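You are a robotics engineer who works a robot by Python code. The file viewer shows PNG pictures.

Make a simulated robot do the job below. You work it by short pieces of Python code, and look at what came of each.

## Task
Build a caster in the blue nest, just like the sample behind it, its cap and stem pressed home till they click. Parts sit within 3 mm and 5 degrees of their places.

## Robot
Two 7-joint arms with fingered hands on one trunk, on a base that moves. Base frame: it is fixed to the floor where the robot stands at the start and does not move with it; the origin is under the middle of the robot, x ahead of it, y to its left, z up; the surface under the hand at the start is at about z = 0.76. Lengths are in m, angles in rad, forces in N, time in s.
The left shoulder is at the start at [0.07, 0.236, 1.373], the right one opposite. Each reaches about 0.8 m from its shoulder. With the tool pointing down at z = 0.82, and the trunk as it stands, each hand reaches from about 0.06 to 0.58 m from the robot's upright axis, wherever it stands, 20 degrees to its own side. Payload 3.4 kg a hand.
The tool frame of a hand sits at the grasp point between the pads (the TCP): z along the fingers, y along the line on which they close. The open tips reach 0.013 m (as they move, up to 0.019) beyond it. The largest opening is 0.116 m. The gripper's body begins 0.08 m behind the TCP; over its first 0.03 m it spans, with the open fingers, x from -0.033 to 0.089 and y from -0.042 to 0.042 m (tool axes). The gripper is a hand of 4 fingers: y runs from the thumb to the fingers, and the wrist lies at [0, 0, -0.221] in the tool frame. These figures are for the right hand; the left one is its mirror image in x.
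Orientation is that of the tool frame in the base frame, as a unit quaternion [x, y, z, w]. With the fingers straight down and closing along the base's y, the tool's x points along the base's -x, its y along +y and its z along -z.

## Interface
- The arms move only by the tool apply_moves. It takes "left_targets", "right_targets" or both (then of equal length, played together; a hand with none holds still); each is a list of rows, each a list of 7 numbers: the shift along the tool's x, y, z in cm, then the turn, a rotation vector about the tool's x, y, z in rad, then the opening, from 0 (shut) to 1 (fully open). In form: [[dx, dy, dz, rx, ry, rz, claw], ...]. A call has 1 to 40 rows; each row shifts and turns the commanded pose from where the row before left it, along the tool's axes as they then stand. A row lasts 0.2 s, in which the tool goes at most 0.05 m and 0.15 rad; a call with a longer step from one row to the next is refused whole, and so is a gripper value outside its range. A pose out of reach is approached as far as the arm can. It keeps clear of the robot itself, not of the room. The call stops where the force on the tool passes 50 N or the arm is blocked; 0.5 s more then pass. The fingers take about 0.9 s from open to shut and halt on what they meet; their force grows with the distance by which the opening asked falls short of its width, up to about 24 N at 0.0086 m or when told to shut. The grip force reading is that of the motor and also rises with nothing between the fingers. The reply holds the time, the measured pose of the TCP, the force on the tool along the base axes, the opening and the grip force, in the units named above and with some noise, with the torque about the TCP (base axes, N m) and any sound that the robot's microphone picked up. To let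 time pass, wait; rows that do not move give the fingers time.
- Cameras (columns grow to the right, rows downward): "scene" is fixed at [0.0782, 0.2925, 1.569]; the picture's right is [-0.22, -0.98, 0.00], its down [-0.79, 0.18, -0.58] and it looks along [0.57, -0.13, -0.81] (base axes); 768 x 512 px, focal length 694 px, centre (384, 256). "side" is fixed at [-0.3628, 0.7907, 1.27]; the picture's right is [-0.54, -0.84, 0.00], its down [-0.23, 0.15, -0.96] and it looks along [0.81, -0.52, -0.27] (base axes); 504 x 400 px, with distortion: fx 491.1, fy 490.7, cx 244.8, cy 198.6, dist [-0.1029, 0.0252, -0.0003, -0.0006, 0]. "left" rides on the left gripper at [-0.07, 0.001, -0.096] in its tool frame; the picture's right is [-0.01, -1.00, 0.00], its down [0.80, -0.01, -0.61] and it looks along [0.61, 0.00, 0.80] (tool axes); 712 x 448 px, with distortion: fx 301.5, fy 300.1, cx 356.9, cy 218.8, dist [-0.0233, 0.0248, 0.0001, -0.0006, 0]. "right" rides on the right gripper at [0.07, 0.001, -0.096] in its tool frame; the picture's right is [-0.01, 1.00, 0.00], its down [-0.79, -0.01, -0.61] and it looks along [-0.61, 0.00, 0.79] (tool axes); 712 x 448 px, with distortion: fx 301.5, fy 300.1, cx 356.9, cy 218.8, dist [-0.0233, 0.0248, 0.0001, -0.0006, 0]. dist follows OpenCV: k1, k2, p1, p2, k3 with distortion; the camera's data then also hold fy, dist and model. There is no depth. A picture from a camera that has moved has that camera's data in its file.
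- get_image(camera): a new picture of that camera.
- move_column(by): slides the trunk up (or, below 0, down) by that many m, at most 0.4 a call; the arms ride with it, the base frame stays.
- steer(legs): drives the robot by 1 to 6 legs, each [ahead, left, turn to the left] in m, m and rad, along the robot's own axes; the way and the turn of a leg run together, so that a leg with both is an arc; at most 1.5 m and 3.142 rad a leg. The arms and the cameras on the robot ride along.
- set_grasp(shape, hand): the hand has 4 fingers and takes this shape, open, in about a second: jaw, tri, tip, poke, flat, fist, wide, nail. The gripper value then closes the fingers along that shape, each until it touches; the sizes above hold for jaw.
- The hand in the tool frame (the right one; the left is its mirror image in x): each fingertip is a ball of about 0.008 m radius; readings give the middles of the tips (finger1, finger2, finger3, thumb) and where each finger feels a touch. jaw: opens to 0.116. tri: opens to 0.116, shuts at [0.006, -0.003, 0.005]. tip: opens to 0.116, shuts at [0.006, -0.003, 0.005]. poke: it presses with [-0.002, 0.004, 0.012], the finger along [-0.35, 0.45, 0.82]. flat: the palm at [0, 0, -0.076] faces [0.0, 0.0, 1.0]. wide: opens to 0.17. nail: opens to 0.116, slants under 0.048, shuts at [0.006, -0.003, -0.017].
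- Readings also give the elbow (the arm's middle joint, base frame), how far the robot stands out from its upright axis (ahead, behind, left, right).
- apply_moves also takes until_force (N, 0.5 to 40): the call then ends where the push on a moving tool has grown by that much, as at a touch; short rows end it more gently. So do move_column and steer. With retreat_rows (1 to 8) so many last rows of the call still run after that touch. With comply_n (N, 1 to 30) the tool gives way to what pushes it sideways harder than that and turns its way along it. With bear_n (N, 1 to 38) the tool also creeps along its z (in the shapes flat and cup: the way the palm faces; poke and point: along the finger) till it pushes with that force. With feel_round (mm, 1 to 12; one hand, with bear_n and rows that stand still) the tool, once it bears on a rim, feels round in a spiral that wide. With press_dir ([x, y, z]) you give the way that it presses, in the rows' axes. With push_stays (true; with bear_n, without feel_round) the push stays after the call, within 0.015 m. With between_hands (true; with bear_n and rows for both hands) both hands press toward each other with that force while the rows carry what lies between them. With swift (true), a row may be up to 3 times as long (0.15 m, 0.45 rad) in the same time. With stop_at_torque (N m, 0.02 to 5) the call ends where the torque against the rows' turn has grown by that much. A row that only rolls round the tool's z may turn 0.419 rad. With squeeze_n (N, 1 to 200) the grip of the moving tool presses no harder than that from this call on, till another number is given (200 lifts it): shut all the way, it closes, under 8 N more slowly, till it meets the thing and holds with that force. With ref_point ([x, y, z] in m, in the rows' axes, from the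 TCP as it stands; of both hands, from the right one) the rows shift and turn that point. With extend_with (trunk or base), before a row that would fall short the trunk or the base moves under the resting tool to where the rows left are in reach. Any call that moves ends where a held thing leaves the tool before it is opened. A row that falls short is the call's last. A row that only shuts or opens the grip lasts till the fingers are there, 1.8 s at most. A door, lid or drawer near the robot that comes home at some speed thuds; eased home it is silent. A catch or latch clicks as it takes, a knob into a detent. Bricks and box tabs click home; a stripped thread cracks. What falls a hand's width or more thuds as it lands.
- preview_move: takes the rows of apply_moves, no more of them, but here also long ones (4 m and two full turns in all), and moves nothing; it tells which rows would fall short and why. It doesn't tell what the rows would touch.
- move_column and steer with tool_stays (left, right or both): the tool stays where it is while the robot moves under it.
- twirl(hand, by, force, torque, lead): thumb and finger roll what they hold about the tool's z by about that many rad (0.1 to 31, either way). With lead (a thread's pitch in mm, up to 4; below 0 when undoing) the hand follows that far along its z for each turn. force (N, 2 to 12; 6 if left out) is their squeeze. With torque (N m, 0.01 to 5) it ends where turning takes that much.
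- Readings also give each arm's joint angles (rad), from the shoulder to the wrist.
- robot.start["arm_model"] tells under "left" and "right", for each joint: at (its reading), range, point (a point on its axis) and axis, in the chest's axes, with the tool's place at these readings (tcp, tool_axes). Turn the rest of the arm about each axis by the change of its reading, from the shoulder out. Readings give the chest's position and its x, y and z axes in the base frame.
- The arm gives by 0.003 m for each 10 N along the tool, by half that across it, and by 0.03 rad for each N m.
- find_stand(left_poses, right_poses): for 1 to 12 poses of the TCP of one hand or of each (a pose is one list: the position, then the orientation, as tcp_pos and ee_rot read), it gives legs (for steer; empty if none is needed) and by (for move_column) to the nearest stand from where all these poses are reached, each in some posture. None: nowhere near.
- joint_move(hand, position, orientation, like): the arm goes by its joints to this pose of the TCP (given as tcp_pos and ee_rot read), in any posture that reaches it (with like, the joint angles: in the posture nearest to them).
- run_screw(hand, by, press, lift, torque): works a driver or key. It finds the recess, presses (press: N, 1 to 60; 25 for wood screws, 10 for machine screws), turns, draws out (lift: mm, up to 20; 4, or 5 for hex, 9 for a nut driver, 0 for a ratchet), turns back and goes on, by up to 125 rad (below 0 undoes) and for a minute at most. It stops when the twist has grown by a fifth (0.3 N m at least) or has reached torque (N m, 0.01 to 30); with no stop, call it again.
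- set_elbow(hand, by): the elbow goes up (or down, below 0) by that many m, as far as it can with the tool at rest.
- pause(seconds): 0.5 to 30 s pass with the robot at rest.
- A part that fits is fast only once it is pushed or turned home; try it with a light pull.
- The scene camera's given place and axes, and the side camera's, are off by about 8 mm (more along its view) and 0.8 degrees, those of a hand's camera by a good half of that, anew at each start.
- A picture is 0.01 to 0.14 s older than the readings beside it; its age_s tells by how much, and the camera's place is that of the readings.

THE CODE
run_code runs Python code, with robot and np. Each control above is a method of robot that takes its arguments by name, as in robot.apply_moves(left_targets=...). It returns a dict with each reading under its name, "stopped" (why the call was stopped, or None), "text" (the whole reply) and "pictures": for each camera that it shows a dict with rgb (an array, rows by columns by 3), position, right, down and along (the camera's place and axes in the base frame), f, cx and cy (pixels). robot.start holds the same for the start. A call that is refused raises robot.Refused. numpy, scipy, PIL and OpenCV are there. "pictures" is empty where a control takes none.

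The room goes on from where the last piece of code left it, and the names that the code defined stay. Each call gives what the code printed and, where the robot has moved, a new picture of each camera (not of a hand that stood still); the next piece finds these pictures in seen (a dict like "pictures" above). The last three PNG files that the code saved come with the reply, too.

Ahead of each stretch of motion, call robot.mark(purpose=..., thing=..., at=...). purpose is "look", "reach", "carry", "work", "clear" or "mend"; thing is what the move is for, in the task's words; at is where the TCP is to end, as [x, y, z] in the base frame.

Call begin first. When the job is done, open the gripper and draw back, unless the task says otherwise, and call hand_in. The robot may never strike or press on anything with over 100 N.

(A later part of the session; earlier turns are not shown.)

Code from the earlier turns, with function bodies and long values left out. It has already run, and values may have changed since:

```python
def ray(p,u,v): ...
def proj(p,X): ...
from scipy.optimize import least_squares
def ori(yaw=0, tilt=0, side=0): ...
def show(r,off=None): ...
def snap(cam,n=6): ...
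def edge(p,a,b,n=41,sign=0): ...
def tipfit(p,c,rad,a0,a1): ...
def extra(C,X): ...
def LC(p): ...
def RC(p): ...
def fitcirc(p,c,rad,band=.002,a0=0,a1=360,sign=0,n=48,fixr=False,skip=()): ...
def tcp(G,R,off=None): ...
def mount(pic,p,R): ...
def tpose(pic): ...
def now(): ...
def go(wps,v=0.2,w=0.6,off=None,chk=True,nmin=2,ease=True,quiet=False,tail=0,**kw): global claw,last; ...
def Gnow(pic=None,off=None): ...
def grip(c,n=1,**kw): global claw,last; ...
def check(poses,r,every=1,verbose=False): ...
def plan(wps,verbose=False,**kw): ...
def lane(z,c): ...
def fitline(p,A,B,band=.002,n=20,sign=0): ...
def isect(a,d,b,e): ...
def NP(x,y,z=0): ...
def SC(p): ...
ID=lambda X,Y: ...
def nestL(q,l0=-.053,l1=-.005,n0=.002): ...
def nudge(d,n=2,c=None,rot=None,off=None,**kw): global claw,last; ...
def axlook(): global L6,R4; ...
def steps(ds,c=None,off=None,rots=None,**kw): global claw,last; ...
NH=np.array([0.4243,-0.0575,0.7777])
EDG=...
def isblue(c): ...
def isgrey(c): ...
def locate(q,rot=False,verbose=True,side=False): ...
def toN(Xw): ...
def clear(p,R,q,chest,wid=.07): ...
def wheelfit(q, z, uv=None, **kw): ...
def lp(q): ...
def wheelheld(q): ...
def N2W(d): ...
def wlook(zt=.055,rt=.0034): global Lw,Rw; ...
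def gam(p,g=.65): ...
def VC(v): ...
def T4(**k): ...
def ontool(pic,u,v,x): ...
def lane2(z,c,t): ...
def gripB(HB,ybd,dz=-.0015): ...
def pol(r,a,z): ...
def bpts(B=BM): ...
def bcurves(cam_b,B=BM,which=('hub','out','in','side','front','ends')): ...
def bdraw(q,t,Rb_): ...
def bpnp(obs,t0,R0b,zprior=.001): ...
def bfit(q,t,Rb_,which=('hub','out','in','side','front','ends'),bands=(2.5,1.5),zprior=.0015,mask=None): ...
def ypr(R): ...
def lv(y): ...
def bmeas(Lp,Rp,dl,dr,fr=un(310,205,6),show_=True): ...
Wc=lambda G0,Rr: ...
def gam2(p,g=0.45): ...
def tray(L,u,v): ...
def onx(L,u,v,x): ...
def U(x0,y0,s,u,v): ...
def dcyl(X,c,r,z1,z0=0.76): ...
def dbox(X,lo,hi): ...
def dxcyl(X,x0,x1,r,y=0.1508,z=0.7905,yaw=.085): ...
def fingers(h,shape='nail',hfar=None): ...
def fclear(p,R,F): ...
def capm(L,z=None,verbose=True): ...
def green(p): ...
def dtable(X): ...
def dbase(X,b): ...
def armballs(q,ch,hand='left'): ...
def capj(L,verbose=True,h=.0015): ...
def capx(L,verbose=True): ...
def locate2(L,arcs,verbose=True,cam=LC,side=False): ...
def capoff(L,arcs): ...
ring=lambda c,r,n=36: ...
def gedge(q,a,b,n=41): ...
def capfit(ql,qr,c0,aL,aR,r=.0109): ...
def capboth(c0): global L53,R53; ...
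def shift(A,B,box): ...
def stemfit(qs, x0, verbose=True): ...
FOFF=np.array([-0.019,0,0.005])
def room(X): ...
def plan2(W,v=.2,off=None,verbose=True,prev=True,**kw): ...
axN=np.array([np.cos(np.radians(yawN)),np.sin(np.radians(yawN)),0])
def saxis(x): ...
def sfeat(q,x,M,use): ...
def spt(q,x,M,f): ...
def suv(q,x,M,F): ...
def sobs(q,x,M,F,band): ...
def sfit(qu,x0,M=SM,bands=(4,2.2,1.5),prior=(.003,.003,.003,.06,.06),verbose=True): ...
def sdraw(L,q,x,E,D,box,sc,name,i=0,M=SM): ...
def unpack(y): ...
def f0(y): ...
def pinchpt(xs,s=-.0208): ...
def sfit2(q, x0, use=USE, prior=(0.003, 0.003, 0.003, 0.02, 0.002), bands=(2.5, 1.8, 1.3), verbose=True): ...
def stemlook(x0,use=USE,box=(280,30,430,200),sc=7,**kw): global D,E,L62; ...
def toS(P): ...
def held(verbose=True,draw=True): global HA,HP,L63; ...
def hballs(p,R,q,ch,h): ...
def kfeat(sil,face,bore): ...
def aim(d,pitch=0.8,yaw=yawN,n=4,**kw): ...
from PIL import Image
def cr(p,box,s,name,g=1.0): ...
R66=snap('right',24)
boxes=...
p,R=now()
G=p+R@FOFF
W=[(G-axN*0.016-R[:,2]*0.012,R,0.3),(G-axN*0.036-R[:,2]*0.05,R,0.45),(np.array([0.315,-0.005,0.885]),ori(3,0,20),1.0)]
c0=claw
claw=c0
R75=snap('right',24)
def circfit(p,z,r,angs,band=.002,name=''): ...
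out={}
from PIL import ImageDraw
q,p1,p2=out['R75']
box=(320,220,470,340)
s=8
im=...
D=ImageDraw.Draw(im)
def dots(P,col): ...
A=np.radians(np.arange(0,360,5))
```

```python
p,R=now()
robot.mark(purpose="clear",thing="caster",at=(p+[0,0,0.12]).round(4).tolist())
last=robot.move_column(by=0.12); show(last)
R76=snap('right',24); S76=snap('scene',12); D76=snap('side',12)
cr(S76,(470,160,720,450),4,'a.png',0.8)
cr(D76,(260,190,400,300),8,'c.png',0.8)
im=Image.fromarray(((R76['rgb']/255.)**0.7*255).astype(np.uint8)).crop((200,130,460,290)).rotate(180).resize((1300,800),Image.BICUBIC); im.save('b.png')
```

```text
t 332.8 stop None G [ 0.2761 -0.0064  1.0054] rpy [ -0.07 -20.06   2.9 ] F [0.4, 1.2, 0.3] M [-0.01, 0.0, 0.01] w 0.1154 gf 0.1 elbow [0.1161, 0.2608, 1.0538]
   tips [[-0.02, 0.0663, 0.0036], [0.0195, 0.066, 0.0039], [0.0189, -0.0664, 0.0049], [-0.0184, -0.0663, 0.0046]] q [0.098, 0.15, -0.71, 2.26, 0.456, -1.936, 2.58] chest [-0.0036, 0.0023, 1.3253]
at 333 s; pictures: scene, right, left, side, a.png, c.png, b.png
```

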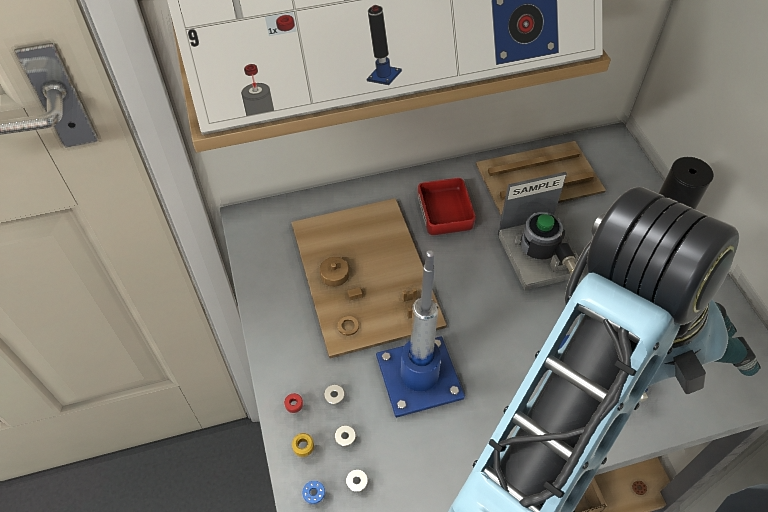

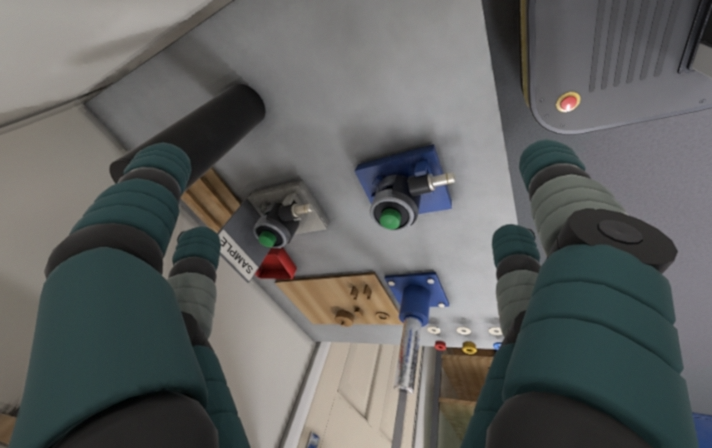

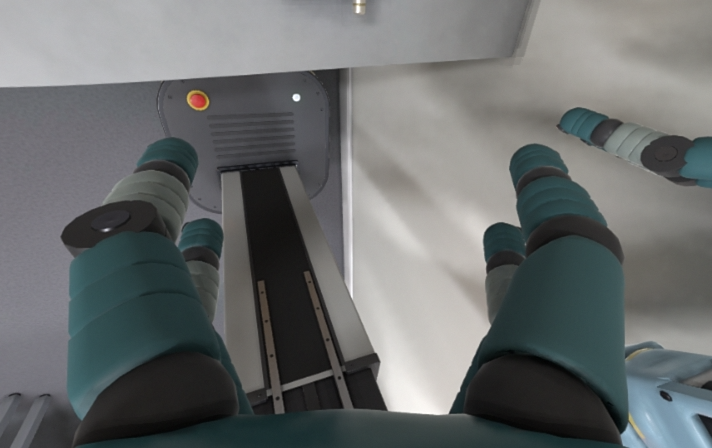

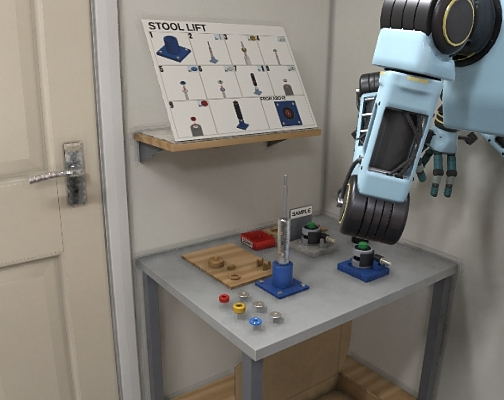

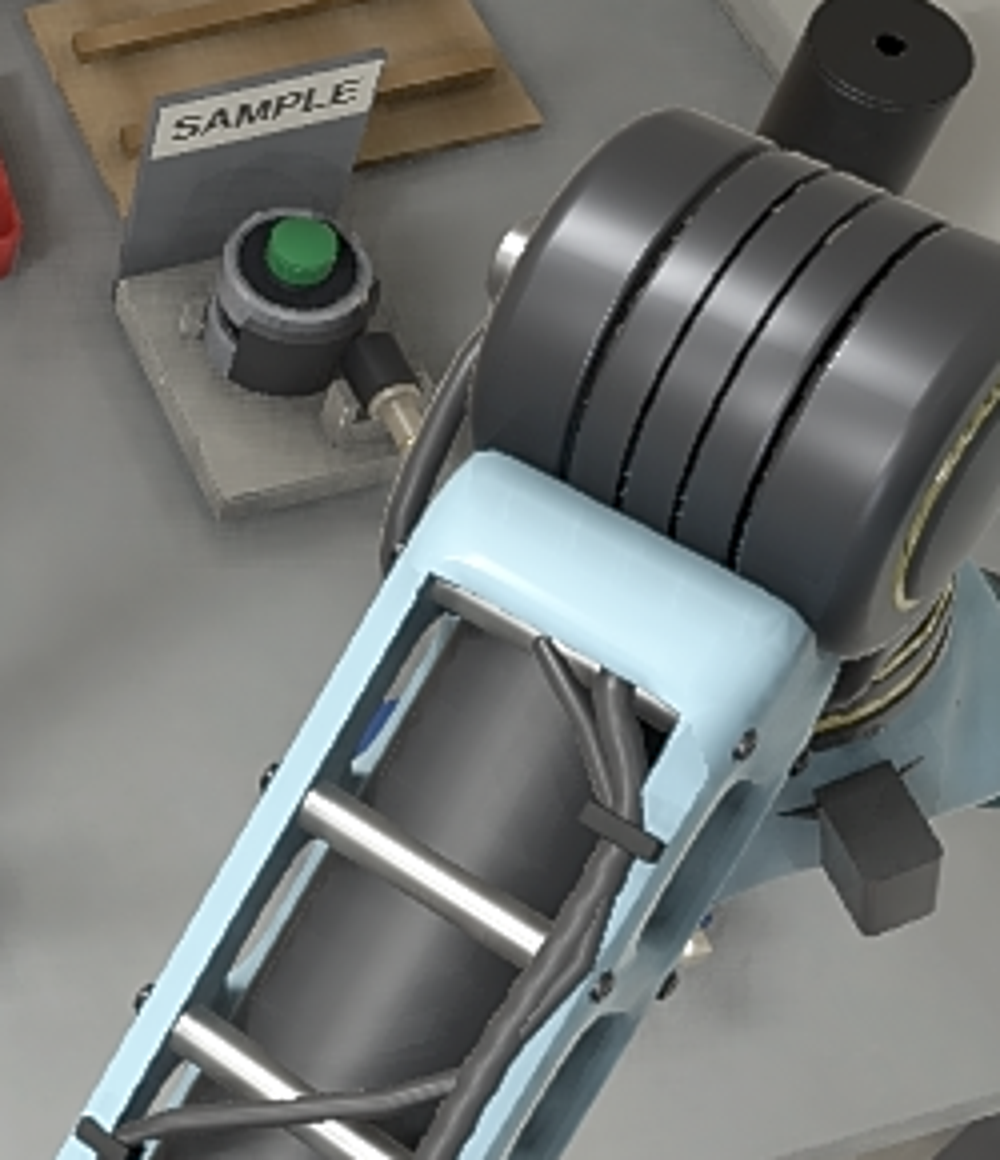

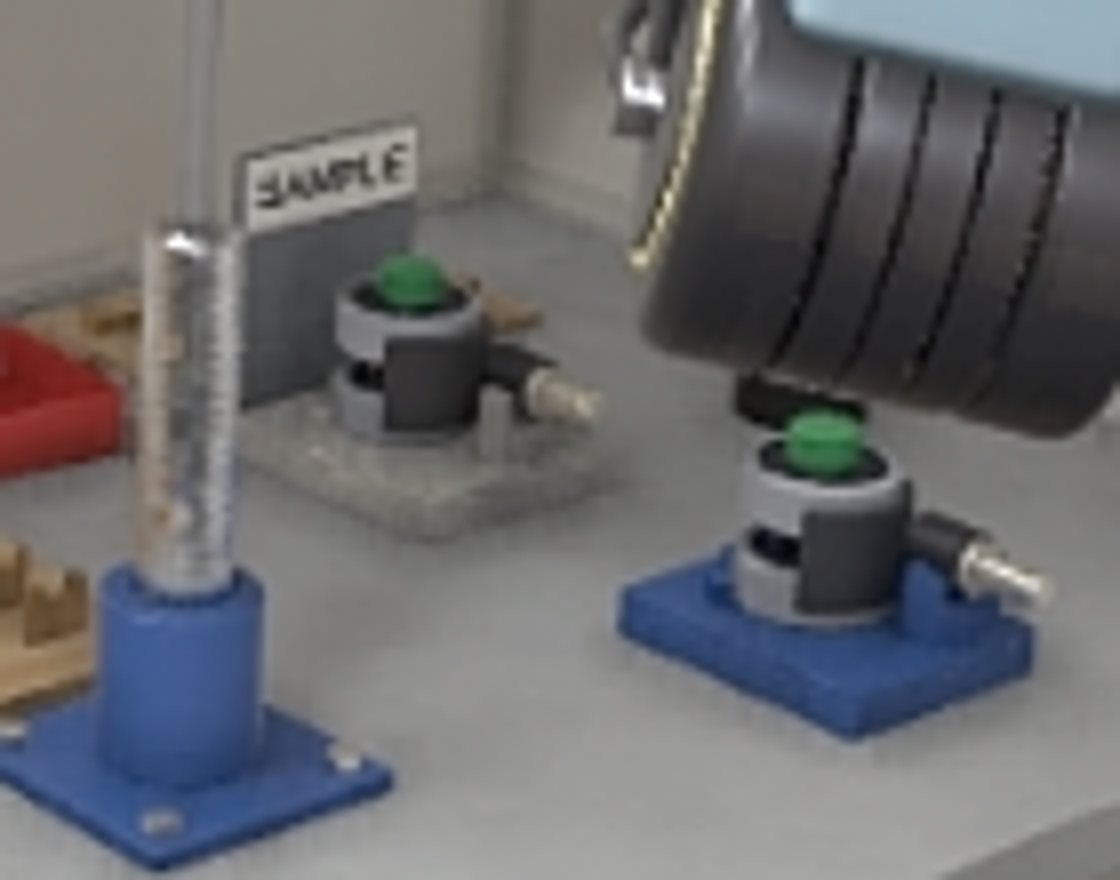

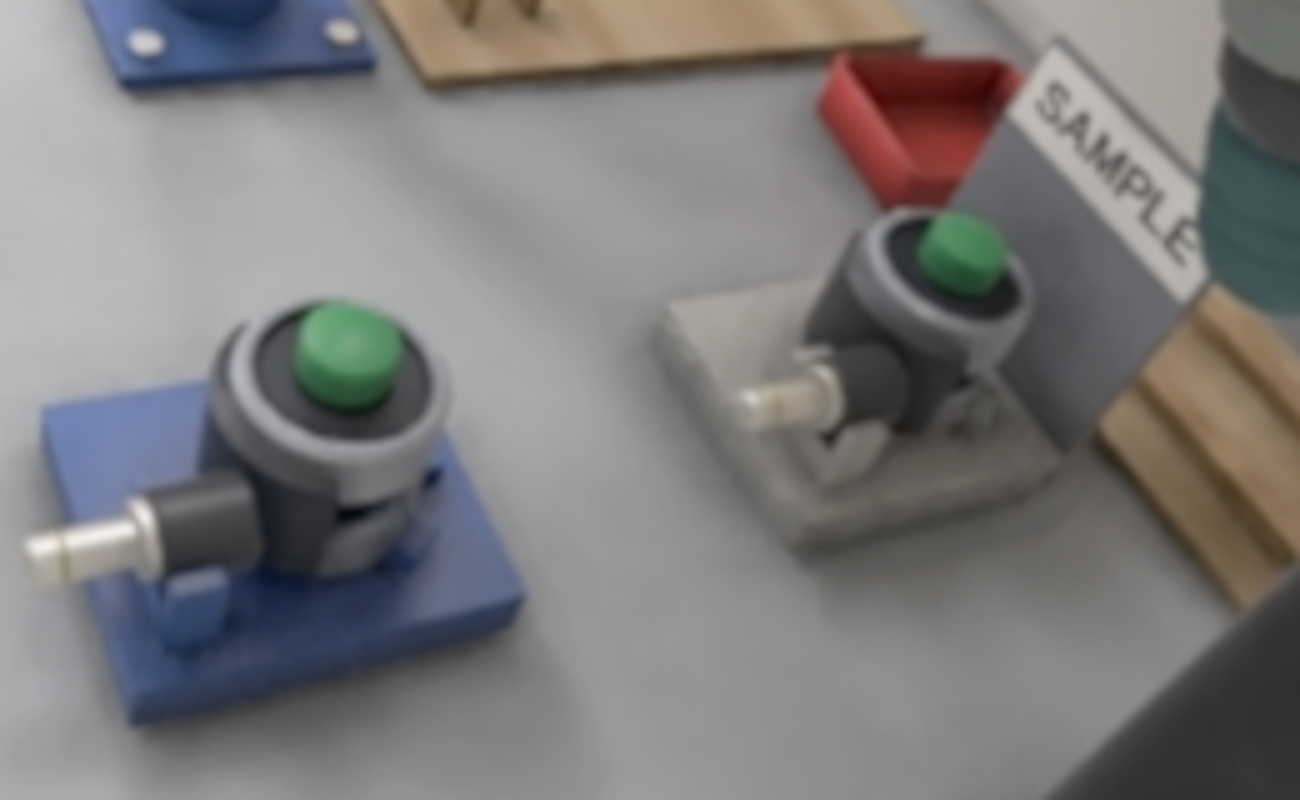

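Request:
hand_in()

```text
Handed in.
```

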